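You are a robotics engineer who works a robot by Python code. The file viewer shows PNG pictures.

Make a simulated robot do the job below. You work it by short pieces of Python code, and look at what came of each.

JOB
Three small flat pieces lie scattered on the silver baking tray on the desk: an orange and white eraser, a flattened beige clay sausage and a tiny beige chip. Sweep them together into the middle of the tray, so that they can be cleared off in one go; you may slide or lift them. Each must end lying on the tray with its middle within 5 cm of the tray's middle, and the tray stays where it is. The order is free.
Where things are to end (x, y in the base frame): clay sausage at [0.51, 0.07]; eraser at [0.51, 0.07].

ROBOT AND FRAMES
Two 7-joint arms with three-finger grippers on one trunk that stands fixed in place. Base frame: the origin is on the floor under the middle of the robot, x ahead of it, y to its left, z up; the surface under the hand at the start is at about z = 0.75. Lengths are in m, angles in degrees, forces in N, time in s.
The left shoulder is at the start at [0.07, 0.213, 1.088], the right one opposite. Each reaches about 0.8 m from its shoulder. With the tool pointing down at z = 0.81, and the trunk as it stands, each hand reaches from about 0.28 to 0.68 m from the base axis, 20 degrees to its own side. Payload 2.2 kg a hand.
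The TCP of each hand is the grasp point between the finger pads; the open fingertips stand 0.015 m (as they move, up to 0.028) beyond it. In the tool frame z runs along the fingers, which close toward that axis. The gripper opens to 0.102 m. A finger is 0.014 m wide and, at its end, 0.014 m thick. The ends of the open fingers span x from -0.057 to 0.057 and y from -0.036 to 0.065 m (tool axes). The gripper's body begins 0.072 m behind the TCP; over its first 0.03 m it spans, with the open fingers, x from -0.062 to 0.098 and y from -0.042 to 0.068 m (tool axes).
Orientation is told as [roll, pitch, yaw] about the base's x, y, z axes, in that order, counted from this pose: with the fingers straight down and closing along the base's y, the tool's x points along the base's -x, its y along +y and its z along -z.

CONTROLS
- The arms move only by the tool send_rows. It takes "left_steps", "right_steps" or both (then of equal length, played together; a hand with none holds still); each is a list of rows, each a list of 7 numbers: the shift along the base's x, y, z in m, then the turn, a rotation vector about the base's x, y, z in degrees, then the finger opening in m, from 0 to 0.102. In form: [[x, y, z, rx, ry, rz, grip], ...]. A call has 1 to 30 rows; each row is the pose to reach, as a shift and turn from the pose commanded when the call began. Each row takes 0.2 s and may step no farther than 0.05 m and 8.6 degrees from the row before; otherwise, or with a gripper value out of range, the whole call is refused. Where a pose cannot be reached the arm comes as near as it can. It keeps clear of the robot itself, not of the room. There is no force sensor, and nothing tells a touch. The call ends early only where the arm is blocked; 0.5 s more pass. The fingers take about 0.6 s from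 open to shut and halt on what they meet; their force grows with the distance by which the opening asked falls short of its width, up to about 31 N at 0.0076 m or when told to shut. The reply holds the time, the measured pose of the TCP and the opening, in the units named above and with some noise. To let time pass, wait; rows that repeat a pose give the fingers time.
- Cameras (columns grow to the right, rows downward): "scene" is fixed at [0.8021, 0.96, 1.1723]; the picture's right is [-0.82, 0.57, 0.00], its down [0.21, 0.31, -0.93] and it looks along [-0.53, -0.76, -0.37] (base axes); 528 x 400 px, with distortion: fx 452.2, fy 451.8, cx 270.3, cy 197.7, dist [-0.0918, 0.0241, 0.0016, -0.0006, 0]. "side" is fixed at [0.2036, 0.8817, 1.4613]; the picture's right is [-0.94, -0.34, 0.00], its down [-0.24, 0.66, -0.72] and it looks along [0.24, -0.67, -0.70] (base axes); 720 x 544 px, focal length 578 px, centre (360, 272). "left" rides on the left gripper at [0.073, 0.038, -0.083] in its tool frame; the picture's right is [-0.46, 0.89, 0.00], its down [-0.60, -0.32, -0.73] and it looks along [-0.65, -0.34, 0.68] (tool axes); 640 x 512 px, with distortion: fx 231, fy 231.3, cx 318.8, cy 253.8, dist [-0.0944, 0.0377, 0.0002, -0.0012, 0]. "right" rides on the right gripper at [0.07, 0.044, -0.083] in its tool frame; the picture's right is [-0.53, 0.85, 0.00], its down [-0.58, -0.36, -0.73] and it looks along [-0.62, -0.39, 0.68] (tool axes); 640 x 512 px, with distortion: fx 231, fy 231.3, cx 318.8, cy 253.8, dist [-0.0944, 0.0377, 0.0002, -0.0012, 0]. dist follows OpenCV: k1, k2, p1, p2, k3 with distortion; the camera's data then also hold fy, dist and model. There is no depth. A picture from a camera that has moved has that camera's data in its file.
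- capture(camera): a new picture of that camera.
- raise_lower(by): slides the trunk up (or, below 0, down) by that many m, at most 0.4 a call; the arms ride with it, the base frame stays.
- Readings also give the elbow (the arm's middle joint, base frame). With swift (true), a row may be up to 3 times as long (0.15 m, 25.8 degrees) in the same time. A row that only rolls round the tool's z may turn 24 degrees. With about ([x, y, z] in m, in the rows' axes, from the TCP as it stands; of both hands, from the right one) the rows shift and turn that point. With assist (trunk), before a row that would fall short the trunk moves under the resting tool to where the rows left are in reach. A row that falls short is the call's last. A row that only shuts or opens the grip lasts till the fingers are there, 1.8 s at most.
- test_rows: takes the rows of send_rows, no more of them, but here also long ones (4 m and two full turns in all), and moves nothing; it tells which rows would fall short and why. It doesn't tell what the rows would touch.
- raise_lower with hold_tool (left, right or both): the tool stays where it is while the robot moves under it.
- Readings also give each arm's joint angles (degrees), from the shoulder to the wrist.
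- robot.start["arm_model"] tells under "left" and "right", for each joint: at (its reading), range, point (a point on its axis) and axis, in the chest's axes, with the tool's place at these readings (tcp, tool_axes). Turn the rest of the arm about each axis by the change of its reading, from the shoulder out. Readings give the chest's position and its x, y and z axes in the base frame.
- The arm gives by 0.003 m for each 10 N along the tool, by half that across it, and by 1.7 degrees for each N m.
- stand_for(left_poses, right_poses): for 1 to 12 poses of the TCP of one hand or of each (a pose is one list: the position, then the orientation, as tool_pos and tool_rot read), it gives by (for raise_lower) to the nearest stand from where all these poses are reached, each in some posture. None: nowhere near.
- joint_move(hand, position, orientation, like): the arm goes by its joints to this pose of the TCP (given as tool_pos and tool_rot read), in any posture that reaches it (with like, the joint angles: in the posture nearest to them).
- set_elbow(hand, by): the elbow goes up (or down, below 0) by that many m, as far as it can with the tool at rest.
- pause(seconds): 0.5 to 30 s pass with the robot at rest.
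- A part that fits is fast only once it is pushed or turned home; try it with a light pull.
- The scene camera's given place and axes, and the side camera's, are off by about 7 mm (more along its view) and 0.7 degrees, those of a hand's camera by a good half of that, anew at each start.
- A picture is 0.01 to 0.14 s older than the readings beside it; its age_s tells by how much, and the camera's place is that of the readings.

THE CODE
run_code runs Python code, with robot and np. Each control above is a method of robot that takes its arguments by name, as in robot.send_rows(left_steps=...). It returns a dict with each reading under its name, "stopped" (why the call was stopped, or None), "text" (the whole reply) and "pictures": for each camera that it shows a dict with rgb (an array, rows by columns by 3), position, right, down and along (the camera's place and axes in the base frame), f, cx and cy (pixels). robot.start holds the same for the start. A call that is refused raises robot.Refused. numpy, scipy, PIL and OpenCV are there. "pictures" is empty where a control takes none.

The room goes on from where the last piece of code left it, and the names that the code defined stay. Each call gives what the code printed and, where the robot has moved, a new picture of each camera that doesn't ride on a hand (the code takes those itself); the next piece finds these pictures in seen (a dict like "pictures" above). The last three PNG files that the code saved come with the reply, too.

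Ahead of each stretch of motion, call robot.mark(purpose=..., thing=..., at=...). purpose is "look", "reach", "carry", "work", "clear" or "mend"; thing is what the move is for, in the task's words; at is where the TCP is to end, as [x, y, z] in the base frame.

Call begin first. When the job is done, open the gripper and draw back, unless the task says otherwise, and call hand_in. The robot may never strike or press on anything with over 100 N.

Request:
begin()

```text
The code runs in /workdir/runs/start0.
time: 0.0
left_tool_pos: [0.2804, 0.3728, 0.9501]
left_tool_rot: [0.0, 0.0, 0.0]
left_gripper_width: 0.1002
left_joint angles: [50.0, 105.1, -37.7, 135.2, -73.7, 92.4, -145.0]
left_elbow: [0.0359, 0.5104, 1.1427]
right_tool_pos: [0.4775, -0.0059, 1.0163]
right_tool_rot: [0.0, 0.0, 0.0]
right_gripper_width: 0.0993
right_joint angles: [109.0, 13.2, -89.6, 81.3, -72.4, 97.4, -110.7]
right_elbow: [0.3531, -0.2561, 1.186]
trunk travel left (down, up): [-0.625, 0.315]
chest position: [-0.0012, 0.0002, 1.0884]
chest axes: [[1.0, 0.0004, 0.0], [-0.0004, 1.0, 0.0], [0.0, 0.0, 1.0]]
at 0 s; pictures: scene, side
```

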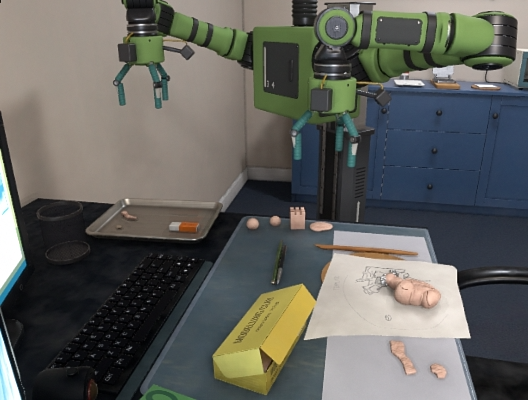

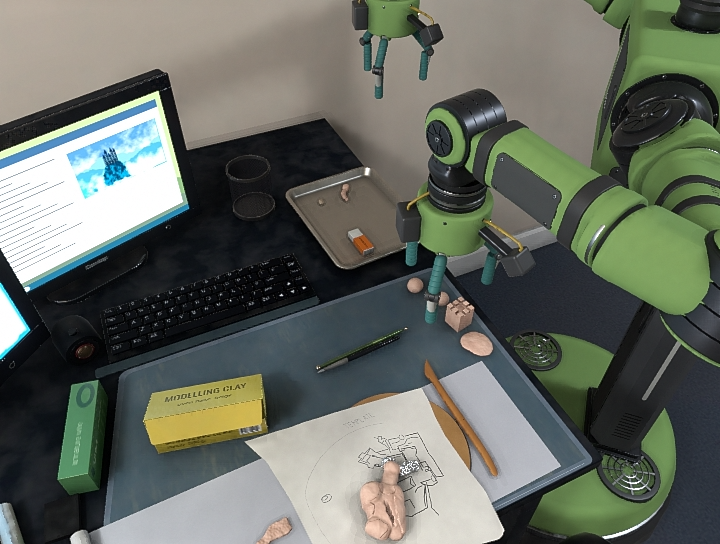

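```python
from PIL import Image
import cv2
print(robot.start.keys())
P=robot.start['pictures']
for k,v in P.items():
    print(k,{a:b for a,b in v.items() if a!='rgb'})
r=robot.capture(camera='right')
print(r['text'])
R0=r['pictures']['right']
print({a:b for a,b in R0.items() if a!='rgb'})
Image.fromarray(R0['rgb']).resize((1280,1024),Image.LANCZOS).save('r0.png')
Image.fromarray(P['side']['rgb']).crop((270,150,430,290)).resize((1120,980),Image.LANCZOS).save('side.png')
Image.fromarray(P['scene']['rgb']).crop((70,180,240,260)).resize((1360,640),Image.LANCZOS).save('scene.png')
print(robot.start['arm_model'])
```

```text
dict_keys(['stopped', 'text', 'time', 'left_tool_pos', 'left_tool_rot', 'left_gripper_width', 'left_joint angles', 'left_elbow', 'right_tool_pos', 'right_tool_rot', 'right_gripper_width', 'right_joint angles', 'right_elbow', 'trunk travel left (down, up)', 'chest position', 'chest axes', 'pictures', 'arm_model'])
scene {'position': array([0.8021, 0.96  , 1.1723]), 'right': array([-0.8232,  0.5677,  0.    ]), 'down': array([ 0.2114,  0.3065, -0.9281]), 'along': array([-0.5269, -0.764 , -0.3723]), 'f': 452.2, 'cx': 270.3, 'cy': 197.7, 'fy': 451.8, 'dist': array([-0.0918,  0.0241,  0.0016, -0.0006,  0.    ]), 'model': 'radial', 'age_s': 0.031}
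right {'position': array([0.407 , 0.0374, 1.0999]), 'right': array([0.5343, 0.8453, 0.0013]), 'down': array([ 0.5761, -0.3652,  0.7313]), 'along': array([ 0.6185, -0.39  , -0.6821]), 'f': 231.0, 'cx': 318.8, 'cy': 253.8, 'fy': 231.3, 'dist': array([-0.0944,  0.0377,  0.0002, -0.0012,  0.    ]), 'model': 'radial', 'age_s': 0.021}
left {'position': array([0.2082, 0.4105, 1.0334]), 'right': array([4.631e-01, 8.863e-01, 2.000e-04]), 'down': array([ 0.6043, -0.3159,  0.7314]), 'along': array([ 0.6484, -0.3386, -0.6819]), 'f': 231.0, 'cx': 318.8, 'cy': 253.8, 'fy': 231.3, 'dist': array([-0.0944,  0.0377,  0.0002, -0.0012,  0.    ]), 'model': 'radial', 'age_s': 0.041}
side {'position': array([0.2036, 0.8817, 1.4613]), 'right': array([-0.9398, -0.3418,  0.    ]), 'down': array([-0.2388,  0.6565, -0.7155]), 'along': array([ 0.2445, -0.6724, -0.6986]), 'f': 578.5, 'cx': 360.0, 'cy': 272.0, 'age_s': 0.054}
taken
{'position': array([0.407 , 0.0374, 1.0999]), 'right': array([0.5343, 0.8453, 0.0013]), 'down': array([ 0.5761, -0.3652,  0.7313]), 'along': array([ 0.6185, -0.39  , -0.6821]), 'f': 231.0, 'cx': 318.8, 'cy': 253.8, 'fy': 231.3, 'dist': array([-0.0944,  0.0377,  0.0002, -0.0012,  0.    ]), 'model': 'radial', 'age_s': 0.021}
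{'left': {'at': [50.04, 105.14, -37.68, 135.2, -73.75, 92.38, -145.02], 'range': [[-66.0, 170.0], [-23.0, 147.0], [-147.0, 147.0], [2.0, 144.0], [-164.0, 164.0], [-115.0, 115.0], [-172.0, 172.0]], 'point': [[0.07, 0.1462, 0.0], [0.07, 0.2133, 0.0], [0.0519, 0.3006, 0.0152], [0.0373, 0.509, 0.0571], [0.1257, 0.4808, 0.0688], [0.2808, 0.3724, 0.0767], [0.2808, 0.3724, 0.0217]], 'axis': [[0.0, -1.0, 0.0], [0.6423, 0.0, 0.7665], [0.2001, -0.9653, -0.1677], [0.1929, 0.2067, -0.9592], [-0.8189, 0.5724, -0.0414], [0.5729, 0.8196, 0.0001], [0.0001, -0.0001, 1.0]], 'slides': [False, False, False, False, False, False, False], 'tcp': [0.2808, 0.3725, -0.1368], 'tool_axes': [[-1.0, -0.0004, 0.0001], [-0.0004, 1.0, 0.0001], [-0.0001, 0.0001, -1.0]]}, 'right': {'at': [108.95, 13.19, -89.55, 81.29, -72.37, 97.35, -110.67], 'range': [[-66.0, 170.0], [-23.0, 147.0], [-147.0, 147.0], [2.0, 144.0], [-164.0, 164.0], [-115.0, 115.0], [-172.0, 172.0]], 'point': [[0.07, -0.1462, 0.0], [0.07, -0.2133, 0.0], [0.1533, -0.2339, 0.0286], [0.3539, -0.2542, 0.0977], [0.4103, -0.1822, 0.1178], [0.4766, -0.0066, 0.1421], [0.4766, -0.0065, 0.0871]], 'axis': [[0.0, -1.0, 0.0], [0.3247, 0.0, -0.9458], [0.9208, -0.2282, 0.3162], [-0.3264, -0.0076, 0.9452], [0.3503, 0.9278, 0.1285], [-0.9356, 0.3532, 0.0002], [0.0, 0.0005, -1.0]], 'slides': [False, False, False, False, False, False, False], 'tcp': [0.4766, -0.0064, -0.0714], 'tool_axes': [[-1.0, 0.0002, 0.0], [0.0002, 1.0, 0.0005], [0.0, 0.0005, -1.0]]}}
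at 0 s; pictures: r0.png, side.png, scene.png
```

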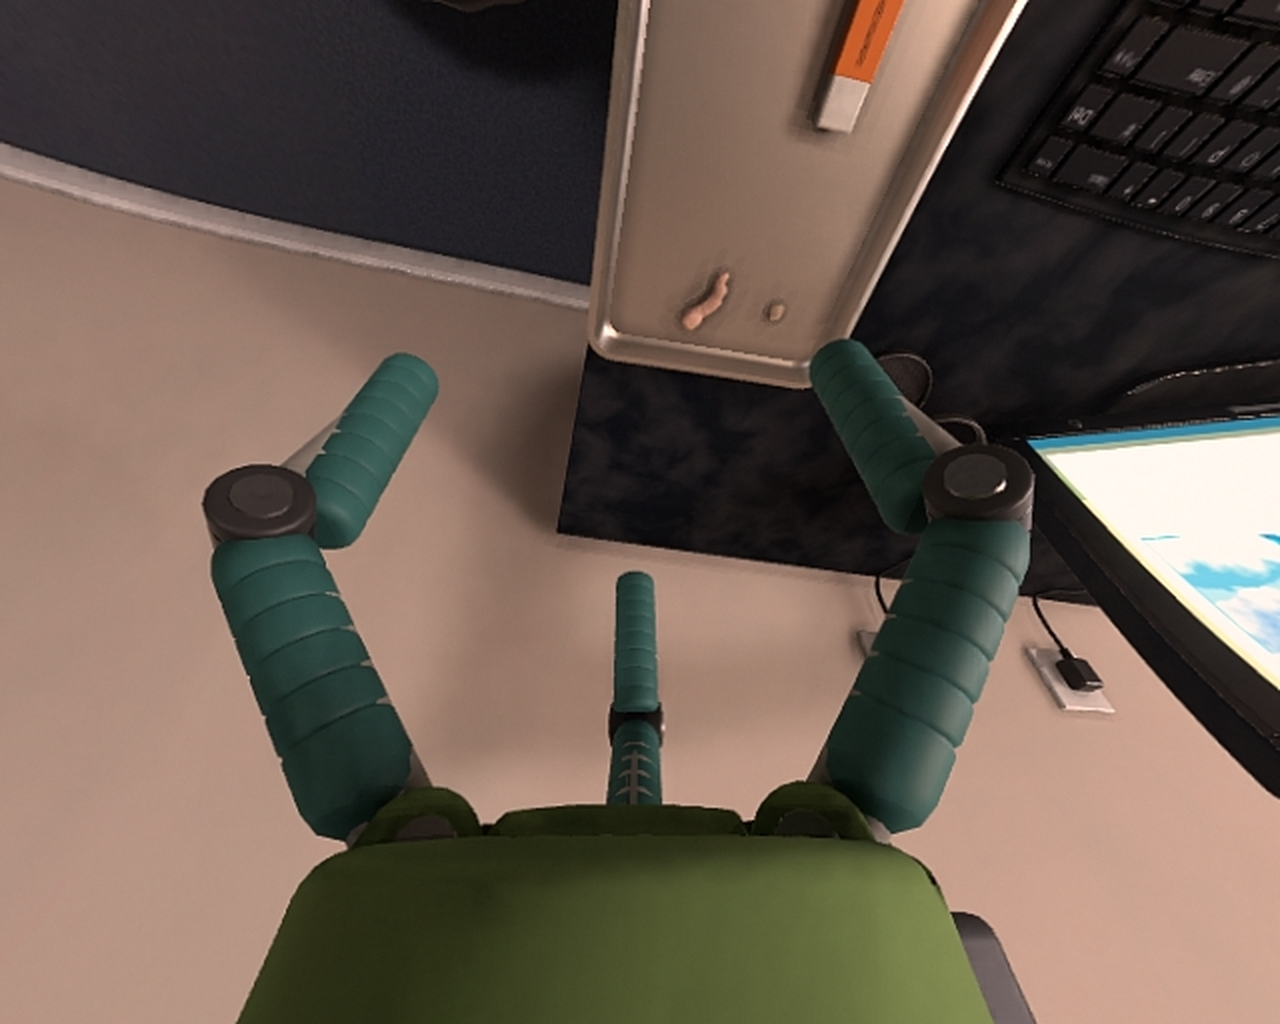

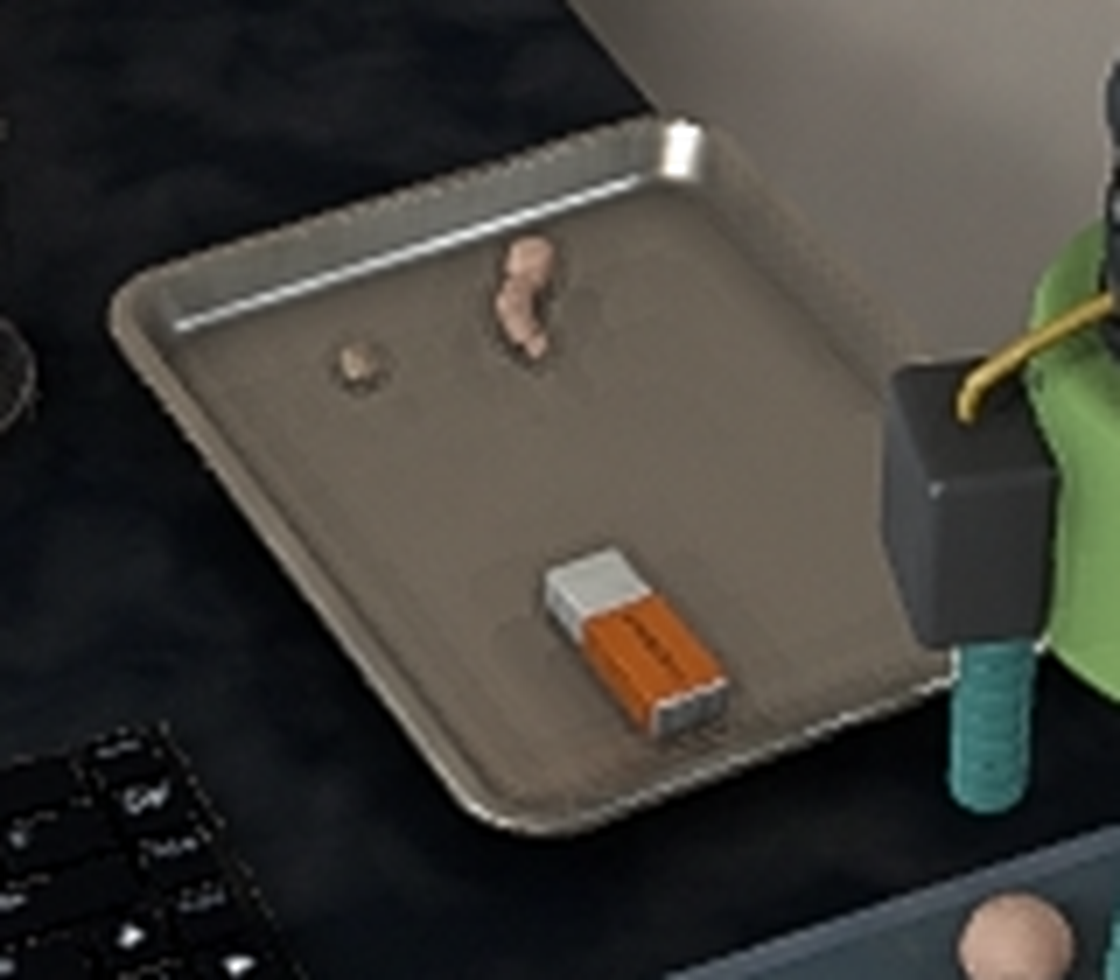

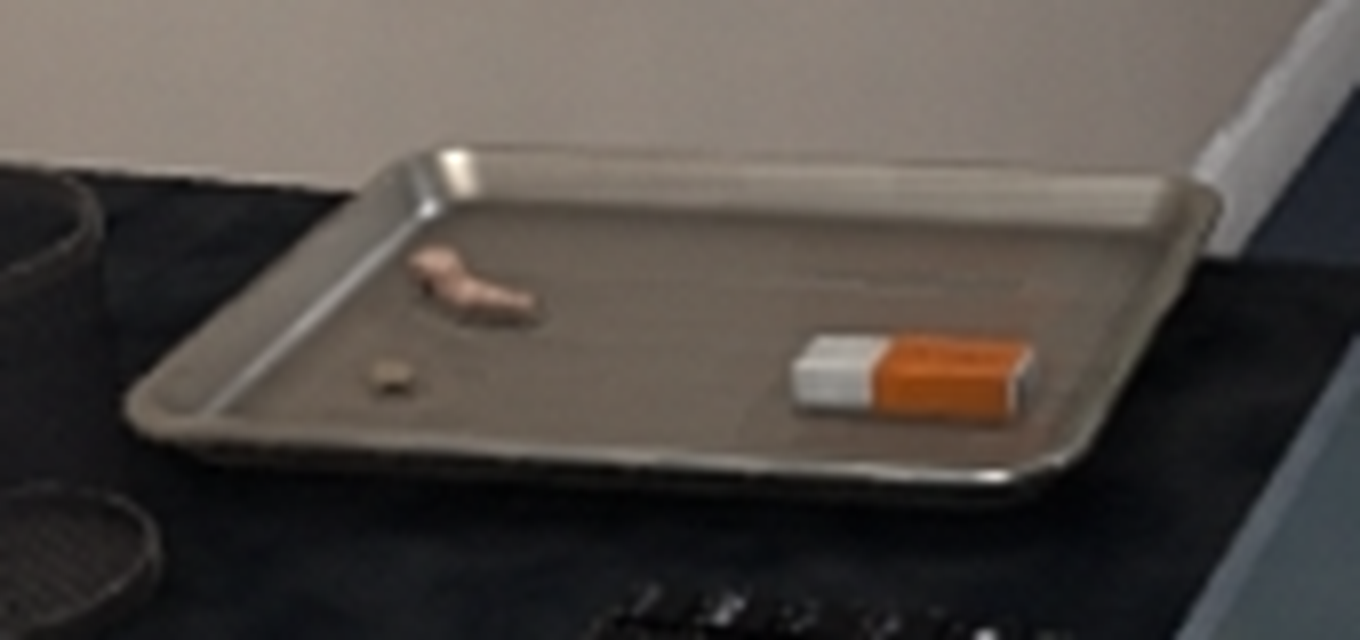

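```python
def ray(c,u,v):
    K=np.array([[c['f'],0,c['cx']],[0,c.get('fy',c['f']),c['cy']],[0,0,1.]])
    d=np.array(c.get('dist',np.zeros(5)),float)
    p=cv2.undistortPointsIter(np.array([[[u,v]]],float),K,d,None,None,(3,100,1e-9))[0,0]
    w=p[0]*np.array(c['right'])+p[1]*np.array(c['down'])+np.array(c['along'])
    return np.array(c['position']),w/np.linalg.norm(w)
def onz(c,u,v,z):
    o,w=ray(c,u,v); return o+w*(z-o[2])/w[2]
def proj(c,p):
    q=np.array(p)-c['position']; x=q@c['right']/(q@c['along']); y=q@c['down']/(q@c['along'])
    d=c.get('dist',np.zeros(5)); r2=x*x+y*y; k=1+d[0]*r2+d[1]*r2*r2
    xd=x*k+2*d[2]*x*y+d[3]*(r2+2*x*x); yd=y*k+d[2]*(r2+2*y*y)+2*d[3]*x*y
    return np.array([c['f']*xd+c['cx'],c.get('fy',c['f'])*yd+c['cy']])
def tri(obs):
    A=np.zeros((3,3));b=np.zeros(3);rs=[ray(*o) for o in obs]
    for o,w in rs:
        M=np.eye(3)-np.outer(w,w);A+=M;b+=M@o
    p=np.linalg.solve(A,b)
    return p,[round(float(np.linalg.norm(np.cross(p-o,w))),4) for o,w in rs]
np.set_printoptions(precision=4,suppress=True)
S=P['side'];C=P['scene']
sd=lambda x,y:(S,270+x/7-.5,150+y/7-.5)
sc=lambda x,y:(C,70+x/8-.5,180+y/8-.5)
rr=lambda x,y:(R0,x/2-.5,y/2-.5)
pts={'chip':[sd(357,362),sc(392,375),rr(776,312)],
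'saus_big':[sd(530,258),sc(433,263),rr(692,320)],
'saus_tip':[sd(537,348),sc(530,303),rr(726,275)],
'er_w1':[sd(548,572),sc(795,365),rr(853,125)],
'er_w2':[sd(615,548),sc(820,337),rr(818,122)],
'corner_far_right':[sd(685,125),sc(445,148),rr(597,352)],
'corner_far_left':[sd(113,305),sc(128,410),rr(820,385)],
}
for k,o in pts.items():
    print(k,tri(o),[onz(*x,0.755)[:2] for x in o])
for k,o in {'er_o1':[sd(655,705),sc(1012,372)],'er_o2':[sd(727,680),sc(1033,345)],'nearleft':[sd(510,833),sc(1050,480)]}.items():
    print(k,tri(o),[onz(*x,0.765)[:2] for x in o])
print(onz(*sc(1215,190),0.77))
L0=P['left'];Image.fromarray(L0['rgb']).resize((1280,1024),Image.LANCZOS).save('l0.png')
Image.fromarray(R0['rgb']).crop((280,0,520,210)).resize((1200,1050),Image.LANCZOS).save('r0.png')
```

```text
chip (array([0.5837, 0.0503, 0.7603]), [0.0066, 0.0105, 0.0047]) [array([0.5942, 0.0386]), array([0.5756, 0.0542]), array([0.5899, 0.0468])]
saus_big (array([ 0.5535, -0.0059,  0.7657]), [0.0061, 0.0104, 0.0049]) [array([ 0.5657, -0.025 ]), array([ 0.5423, -0.0142]), array([ 0.5619, -0.0113])]
saus_tip (array([0.538 , 0.0296, 0.7623]), [0.0062, 0.0107, 0.0051]) [array([0.5482, 0.0149]), array([0.5284, 0.0294]), array([0.5447, 0.0257])]
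er_w1 (array([0.4978, 0.1275, 0.7693]), [0.0059, 0.0092, 0.0041]) [array([0.51  , 0.1064]), array([0.4823, 0.1102]), array([0.5046, 0.1283])]
er_w2 (array([0.4851, 0.1113, 0.7682]), [0.006, 0.0104, 0.0051]) [array([0.4965, 0.0908]), array([0.4695, 0.0972]), array([0.4922, 0.1108])]
corner_far_right (array([ 0.5301, -0.075 ,  0.7742]), [0.0058, 0.0137, 0.0088]) [array([ 0.5458, -0.1054]), array([ 0.5108, -0.1009]), array([ 0.5448, -0.089 ])]
corner_far_left (array([0.6539, 0.0597, 0.7717]), [0.0053, 0.0096, 0.0056]) [array([0.6712, 0.0378]), array([0.6413, 0.0356]), array([0.6715, 0.0566])]
er_o1 (array([0.4529, 0.1769, 0.7763]), [0.0061, 0.0061]) [array([0.4612, 0.1571]), array([0.4444, 0.167 ])]
er_o2 (array([0.4394, 0.1606, 0.7745]), [0.0066, 0.0066]) [array([0.447 , 0.1417]), array([0.4324, 0.1549])]
nearleft (array([0.4704, 0.2319, 0.7744]), [0.0072, 0.0072]) [array([0.479 , 0.2138]), array([0.4641, 0.2285])]
[0.3458 0.0984 0.77  ]
at 0 s; pictures: l0.png, r0.png
```

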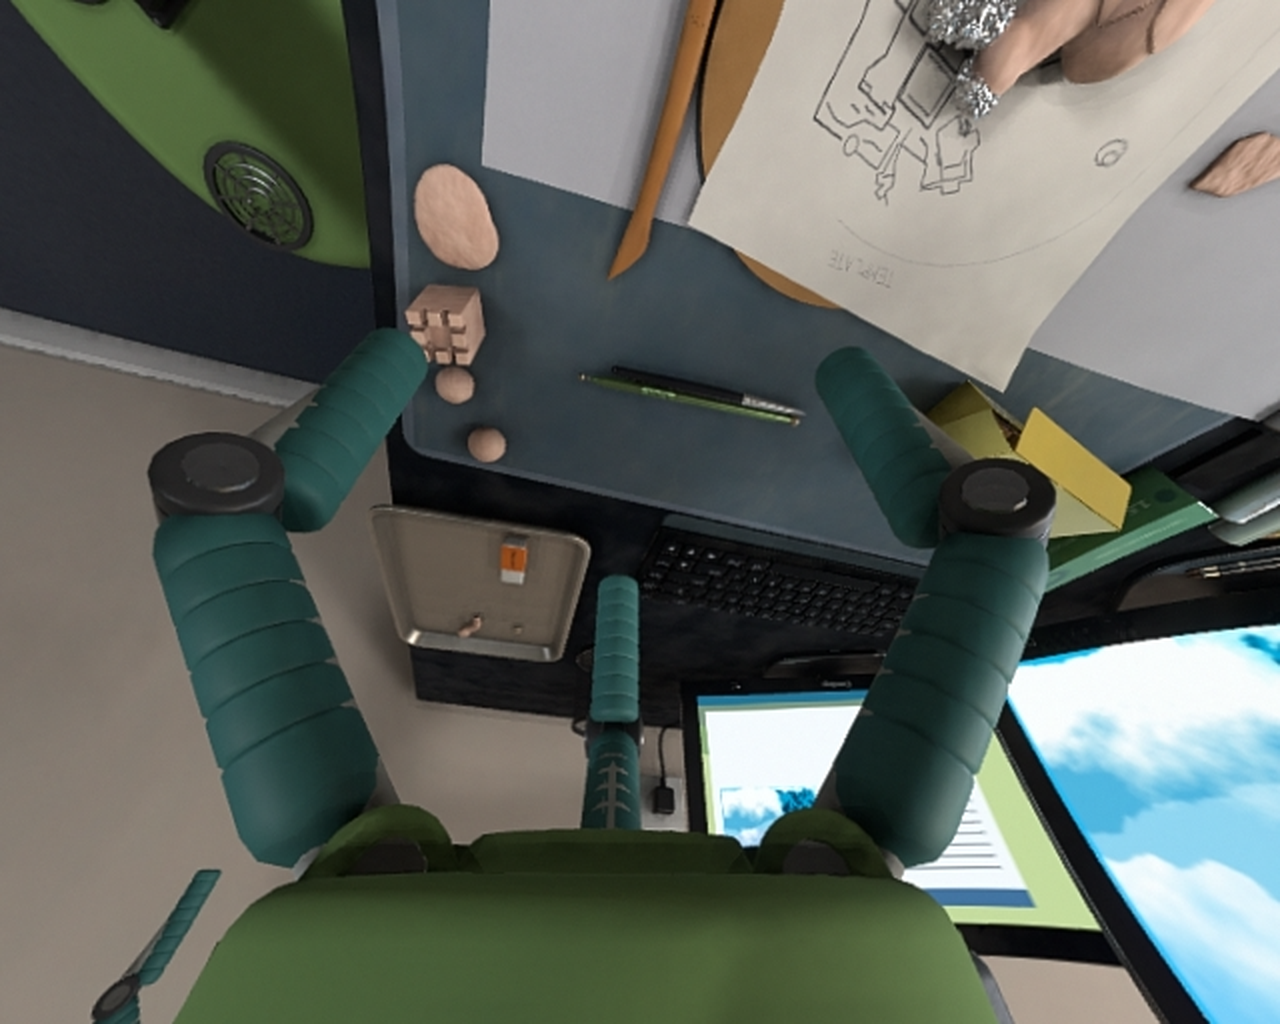

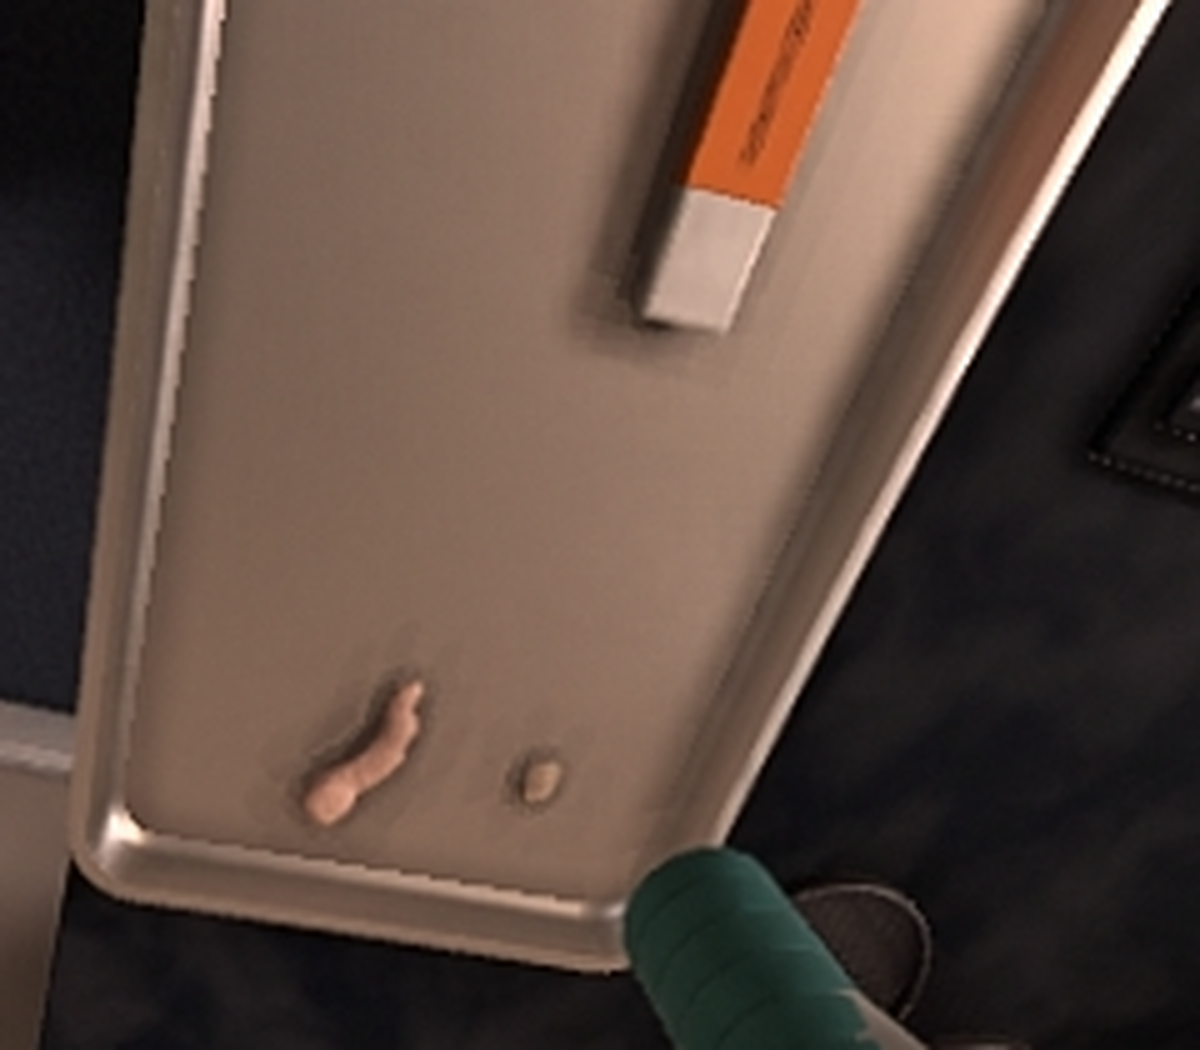

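```python
from scipy.spatial.transform import Rotation as Rot
from PIL import ImageDraw
def toolR(rpy): return Rot.from_euler('xyz',rpy,degrees=True).as_matrix()@np.diag([-1,1,-1.])
def grab(cam,n=4):
    rs=[robot.capture(camera=cam) for _ in range(n)]
    c=dict(rs[-1]['pictures'][cam])
    c['rgb']=np.mean([x['pictures'][cam]['rgb'].astype(float) for x in rs],0).round().astype(np.uint8)
    for k in ['position','right','down','along']:
        c[k]=np.mean([x['pictures'][cam][k] for x in rs],0)
    for k in ['right_tool_pos','right_tool_rot','right_gripper_width','left_tool_pos','left_tool_rot','left_gripper_width']:
        if k in rs[0]: c[k]=np.mean([x[k] for x in rs],0)
    return c
print(r.keys())
R0=grab('right');S=grab('side');C=grab('scene');L0=grab('left')
print({a:b for a,b in R0.items() if a!='rgb'})
def zoom(c,box,s,name,pts=(),lines=()):
    im=Image.fromarray(c['rgb']).crop(box).resize(((box[2]-box[0])*s,(box[3]-box[1])*s),Image.BICUBIC)
    d=ImageDraw.Draw(im)
    f=lambda p:((p[0]+.5-box[0])*s,(p[1]+.5-box[1])*s)
    for p in pts:
        x,y=f(p);d.ellipse([x-2,y-2,x+2,y+2],fill='red')
    for l in lines: d.line([f(p) for p in l],fill='yellow')
    if name: im.save(name)
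    return im
def fing(pos,rpy,w,zt):
    R=toolR(rpy);out=[]
    for a in [90,-30,210]:
        c=(w/2+.007)*np.array([np.cos(np.radians(a)),np.sin(np.radians(a)),0])
        for z in [zt,zt-.007]:
            out.append([pos+R@(c+[.007*np.cos(t),.007*np.sin(t),z]) for t in np.linspace(0,2*np.pi,25)])
    return out
F=fing(robot.start['right_tool_pos'],[0,0,0],0.1,0.015)
zoom(R0,(90,150,530,400),3,'a.png',lines=[[proj(R0,p) for p in l] for l in F])
zoom(S,(340,0,460,110),8,'b.png',lines=[[proj(S,p) for p in l] for l in F])
zoom(C,(100,30,200,120),10,'c.png',lines=[[proj(C,p) for p in l] for l in F])
```

```text
dict_keys(['stopped', 'text', 'taken', 'pictures'])
{'position': array([0.407 , 0.0374, 1.0999]), 'right': array([0.5343, 0.8453, 0.0013]), 'down': array([ 0.5761, -0.3652,  0.7313]), 'along': array([ 0.6185, -0.39  , -0.6821]), 'f': 231.0, 'cx': 318.8, 'cy': 253.8, 'fy': 231.3, 'dist': array([-0.0944,  0.0377,  0.0002, -0.0012,  0.    ]), 'model': 'radial', 'age_s': 0.021}
at 0 s; pictures: a.png, b.png, c.png
```

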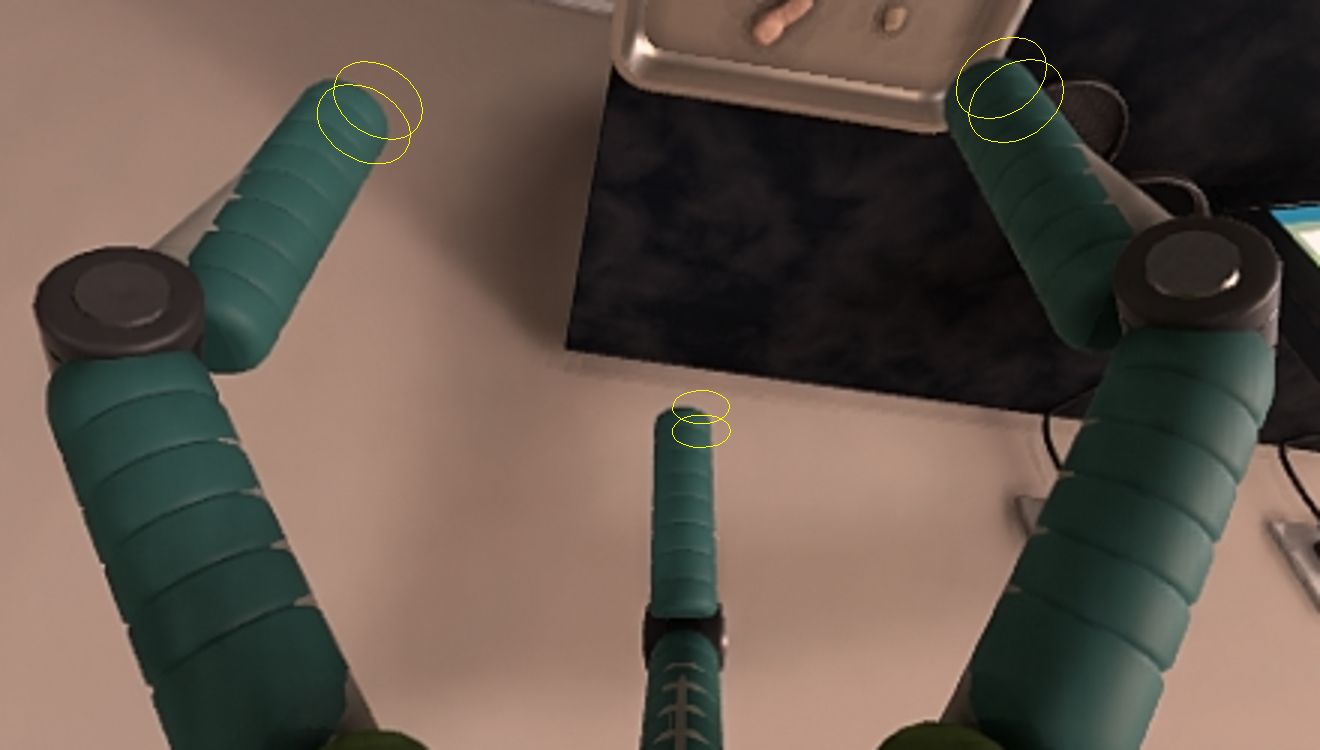

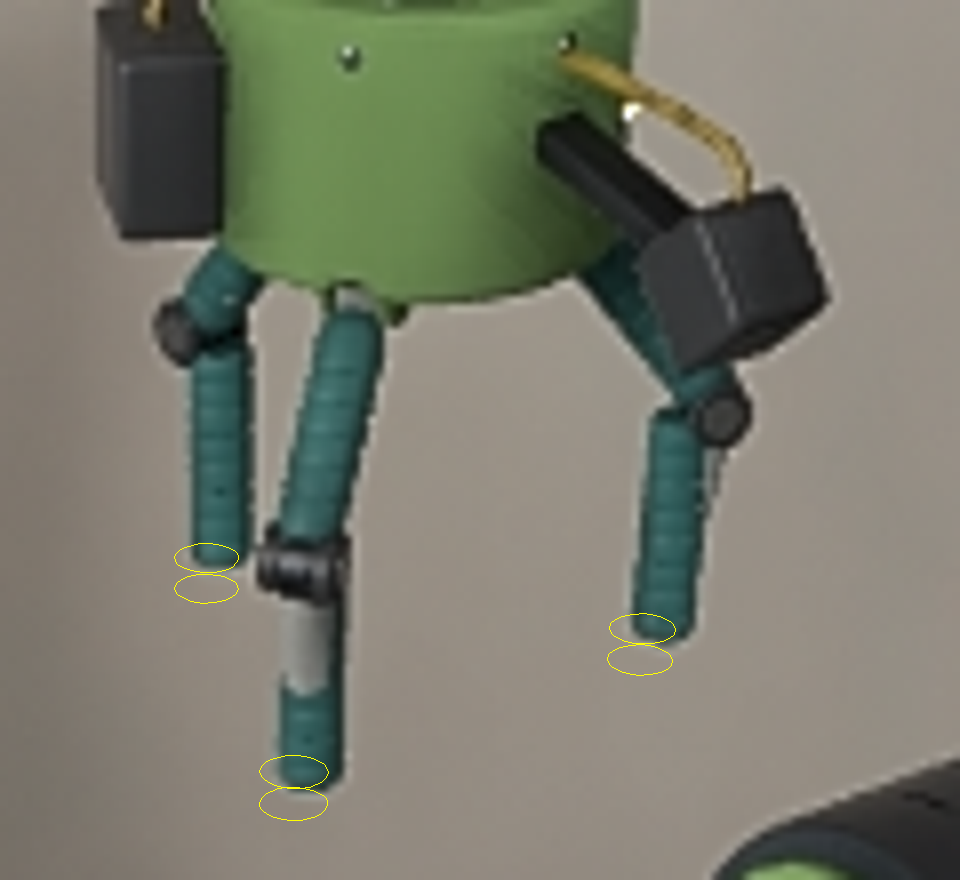

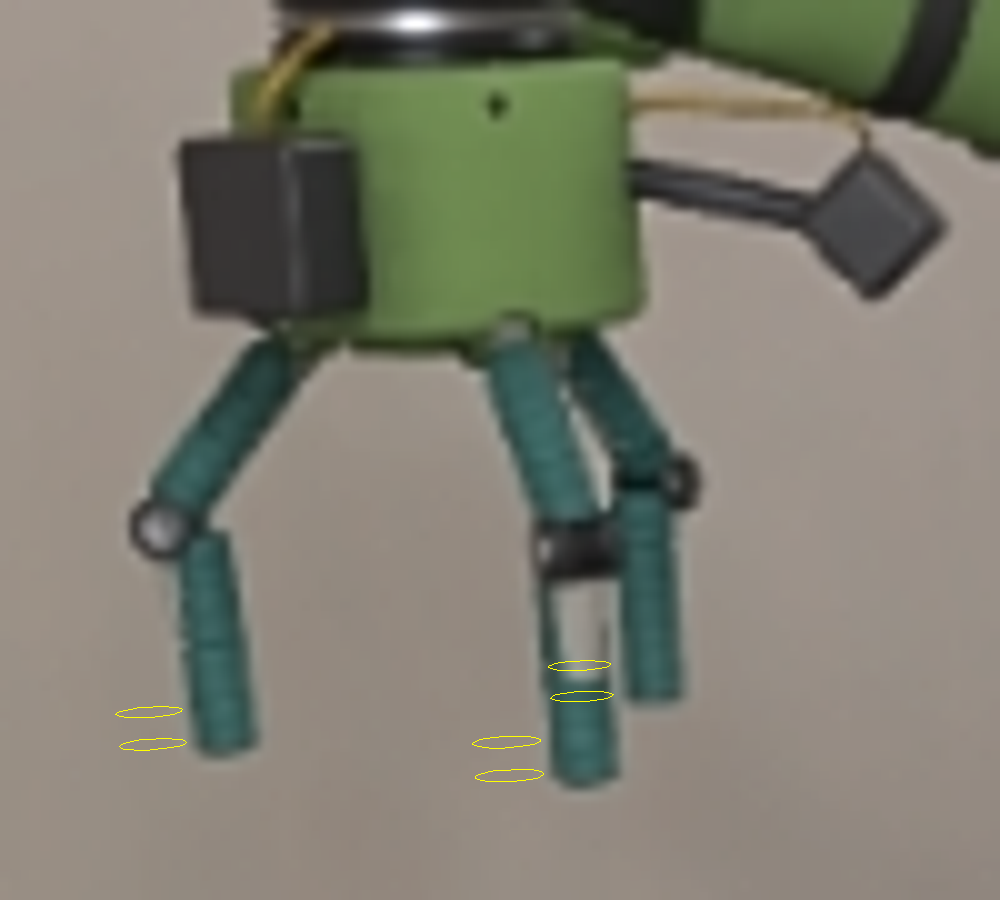

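```python
from scipy.optimize import least_squares
from scipy import ndimage as ndi
def rays(c,uv):
    K=np.array([[c['f'],0,c['cx']],[0,c.get('fy',c['f']),c['cy']],[0,0,1.]])
    d=np.array(c.get('dist',np.zeros(5)),float)
    p=cv2.undistortPointsIter(np.array(uv,float).reshape(-1,1,2),K,d,None,None,(3,100,1e-9))[:,0]
    w=np.c_[p,np.ones(len(p))];return w/np.linalg.norm(w,axis=1,keepdims=True)
def axes(c): return np.c_[c['right'],c['down'],c['along']]
import matplotlib
```

```text
Traceback (most recent call last):
  File "code4", line 9, in <module>
    import matplotlib
ModuleNotFoundError: No module named 'matplotlib'
at 0 s; pictures: none, as the robot has not moved
```

```python
def tealedge(c):
    im=cv2.resize(c['rgb'].astype(np.float32),None,fx=4,fy=4,interpolation=cv2.INTER_CUBIC)
    t=(im[...,1]-im[...,0])
    m=(t>8).astype(np.uint8)
    cs,_=cv2.findContours(m,cv2.RETR_EXTERNAL,cv2.CHAIN_APPROX_NONE)
    pts=np.vstack([x[:,0] for x in cs if len(x)>150]).astype(float)
    return (pts+.5)/4-.5
E=tealedge(R0)
zoom(R0,(90,150,530,400),3,'a.png',pts=E[::8])
zoom(R0,(380,160,480,280),8,'b.png')
zoom(R0,(140,160,240,280),8,'c.png')
```

```text
at 0 s; pictures: a.png, b.png, c.png
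```

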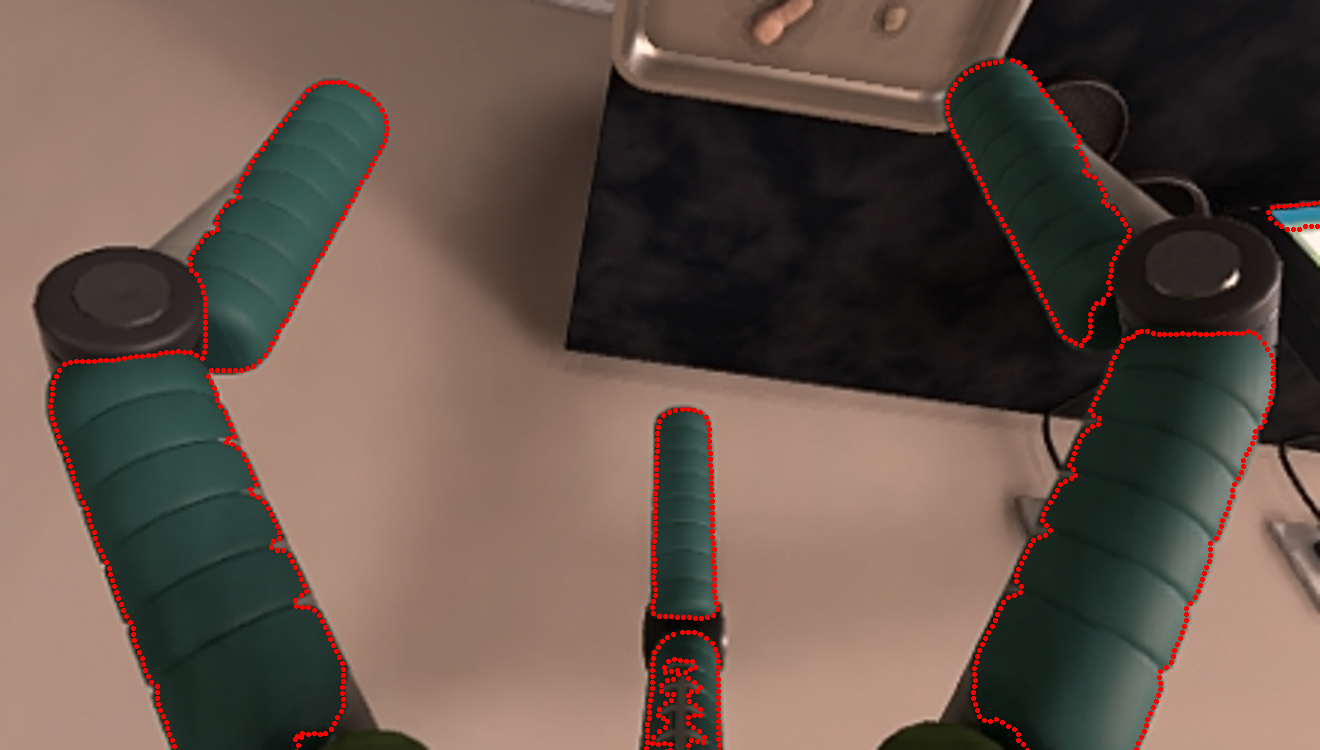

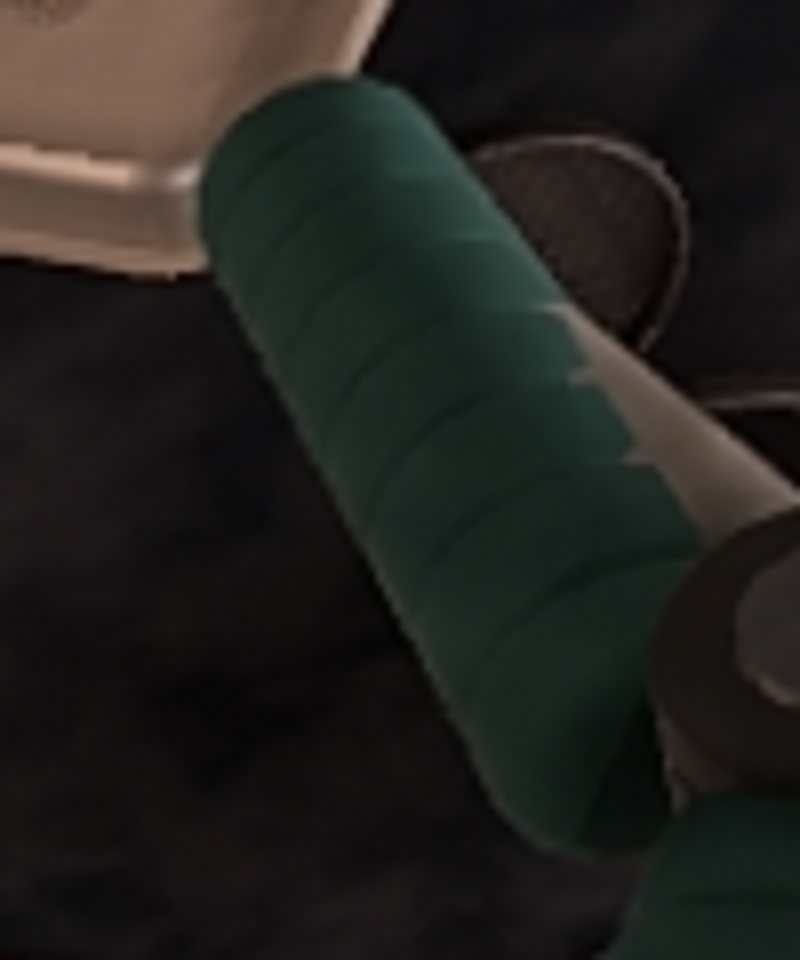

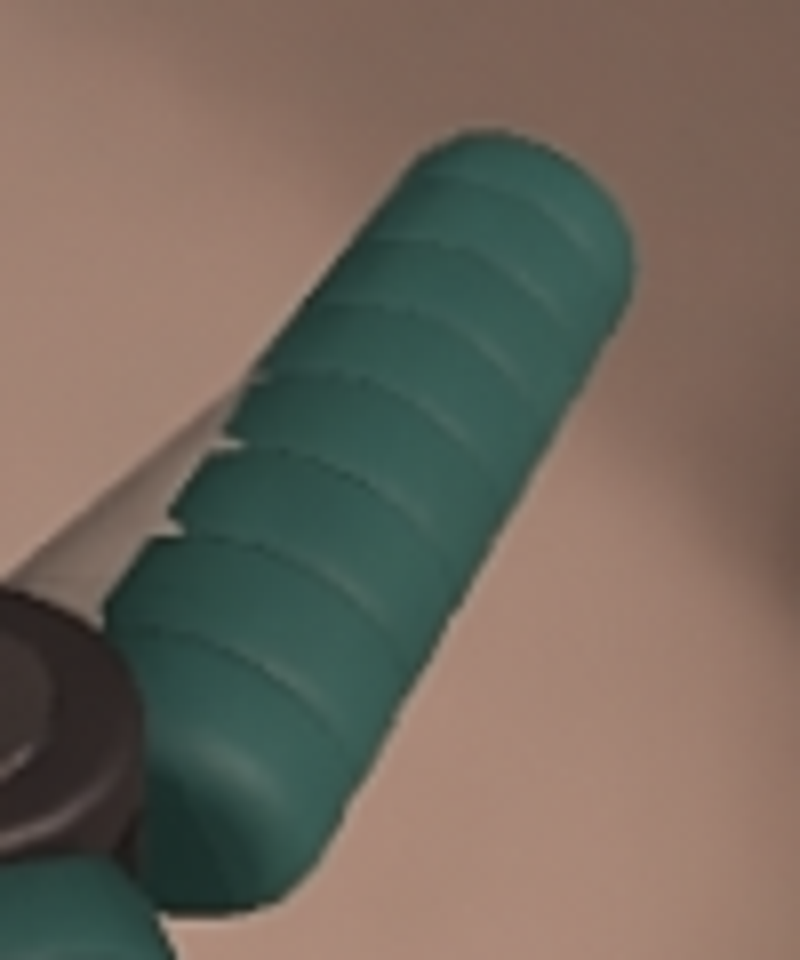

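```python
st=robot.start
Rt=toolR(st['right_tool_rot']);pt=np.array(st['right_tool_pos'])
Mp=Rt.T@(R0['position']-pt);MR=Rt.T@axes(R0)
u,_,vt=np.linalg.svd(MR);MR=u@vt
print(Mp,MR)
FA=np.radians([90,-30,210])
def sdist(o,W,c,zt,rad,fil,tilt=0):
    # least signed distance of rays to a rounded-end cylinder
    t0=((c[:2]-o[:2])@W[:,:2].T)/(W[:,0]**2+W[:,1]**2)
    t=t0[:,None]+np.linspace(-.02,.02,321)[None]
    X=o+W[:,None,:]*t[...,None]
    e=c[:2]/np.linalg.norm(c[:2])
    cc=c[:2]+e*(tilt*(zt-X[...,2]))[...,None]
    a=np.linalg.norm(X[...,:2]-cc,axis=-1)-(rad-fil);b=X[...,2]-(zt-fil)
    d=np.hypot(np.maximum(a,0),np.maximum(b,0))+np.minimum(np.maximum(a,b),0)-fil
    return d.min(1)
def selE(E):
    q=(E+.5-[90,150])*3
    x,y=q.T
    s1=((x>230)&(x<400)&(y<185)&(y>70))|((x>275)&(x<400)&(y<330)&(y>70))
    s2=((x>940)&(x<1085)&(y<135)&(y>50))|((x>940)&(x<1055)&(y<300)&(y>50))
    s3=(x>640)&(x<730)&(y>400)&(y<590)
    return [E[s][::4] for s in (s1,s2,s3)]
Es=selE(E);Ws=[rays(R0,e) for e in Es]
# which finger is which
for a in FA: print(np.degrees(a),proj(R0,pt+Rt@[.057*np.cos(a),.057*np.sin(a),.015]))
order=[1,0,2]
def res(x,w=0.1):
    o=Mp+x[:3]*1e-3;R=Rot.from_rotvec(np.radians(x[3:6])).as_matrix()@MR
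    out=[]
    for W,i in zip(Ws,order):
        c=(w/2+.007+x[8]*1e-3)*np.array([np.cos(FA[i]),np.sin(FA[i]),0])
        out.append(sdist(o,W@R.T,c,0.0155,x[6]*1e-3,x[7]*1e-3,x[9])/0.0003/3)
    return np.r_[np.concatenate(out),x[:3]/3,x[3:6]/.3,(x[6]-6.8)/.3,(x[7]-3)/1,x[8]/.4,x[9]/.02]
f=least_squares(res,np.r_[np.zeros(6),7,3,0,0],diff_step=None,x_scale=1)
print(f.x,np.sqrt(np.diag(np.linalg.inv(f.jac.T@f.jac))),np.std(f.fun[:-10])*.9)
```

```text
[ 0.0705  0.0433 -0.0836] [[-0.5343 -0.5761 -0.6186]
 [ 0.8453 -0.3652 -0.39  ]
 [-0.0012 -0.7313  0.6821]]
90.0 [423.1525 176.1163]
-29.999999999999996 [215.6782 183.5968]
210.00000000000003 [323.1812 285.3805]
[-1.2865  2.3618  3.3895 -0.1741  0.0253 -0.5087  6.4094  2.9882  0.1348
  0.0112] [0.5855 0.4882 0.9656 0.1848 0.1904 0.1061 0.0723 0.8773 0.3805 0.0056] 0.1693134712657634
at 0 s; pictures: none, as the robot has not moved
```

```python
mx=f.x.copy()
def fixhand(c,x=None):
    x=mx if x is None else x
    A=axes(c);u,_,vt=np.linalg.svd(A);A=u@vt
    Rt=A@MR.T;pt=c['position']-Rt@Mp
    d=dict(c);d['position']=pt+Rt@(Mp+x[:3]*1e-3)
    B=Rt@Rot.from_rotvec(np.radians(x[3:6])).as_matrix()@MR
    d['right'],d['down'],d['along']=B.T;d['Rt']=Rt;d['pt']=pt
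    return d
zoom(S,(380,230,520,370),8,'a.png')
zoom(C,(230,120,380,250),8,'b.png')
zoom(L0,(170,130,330,350),5,'c.png')
```

```text
at 0 s; pictures: a.png, b.png, c.png
```

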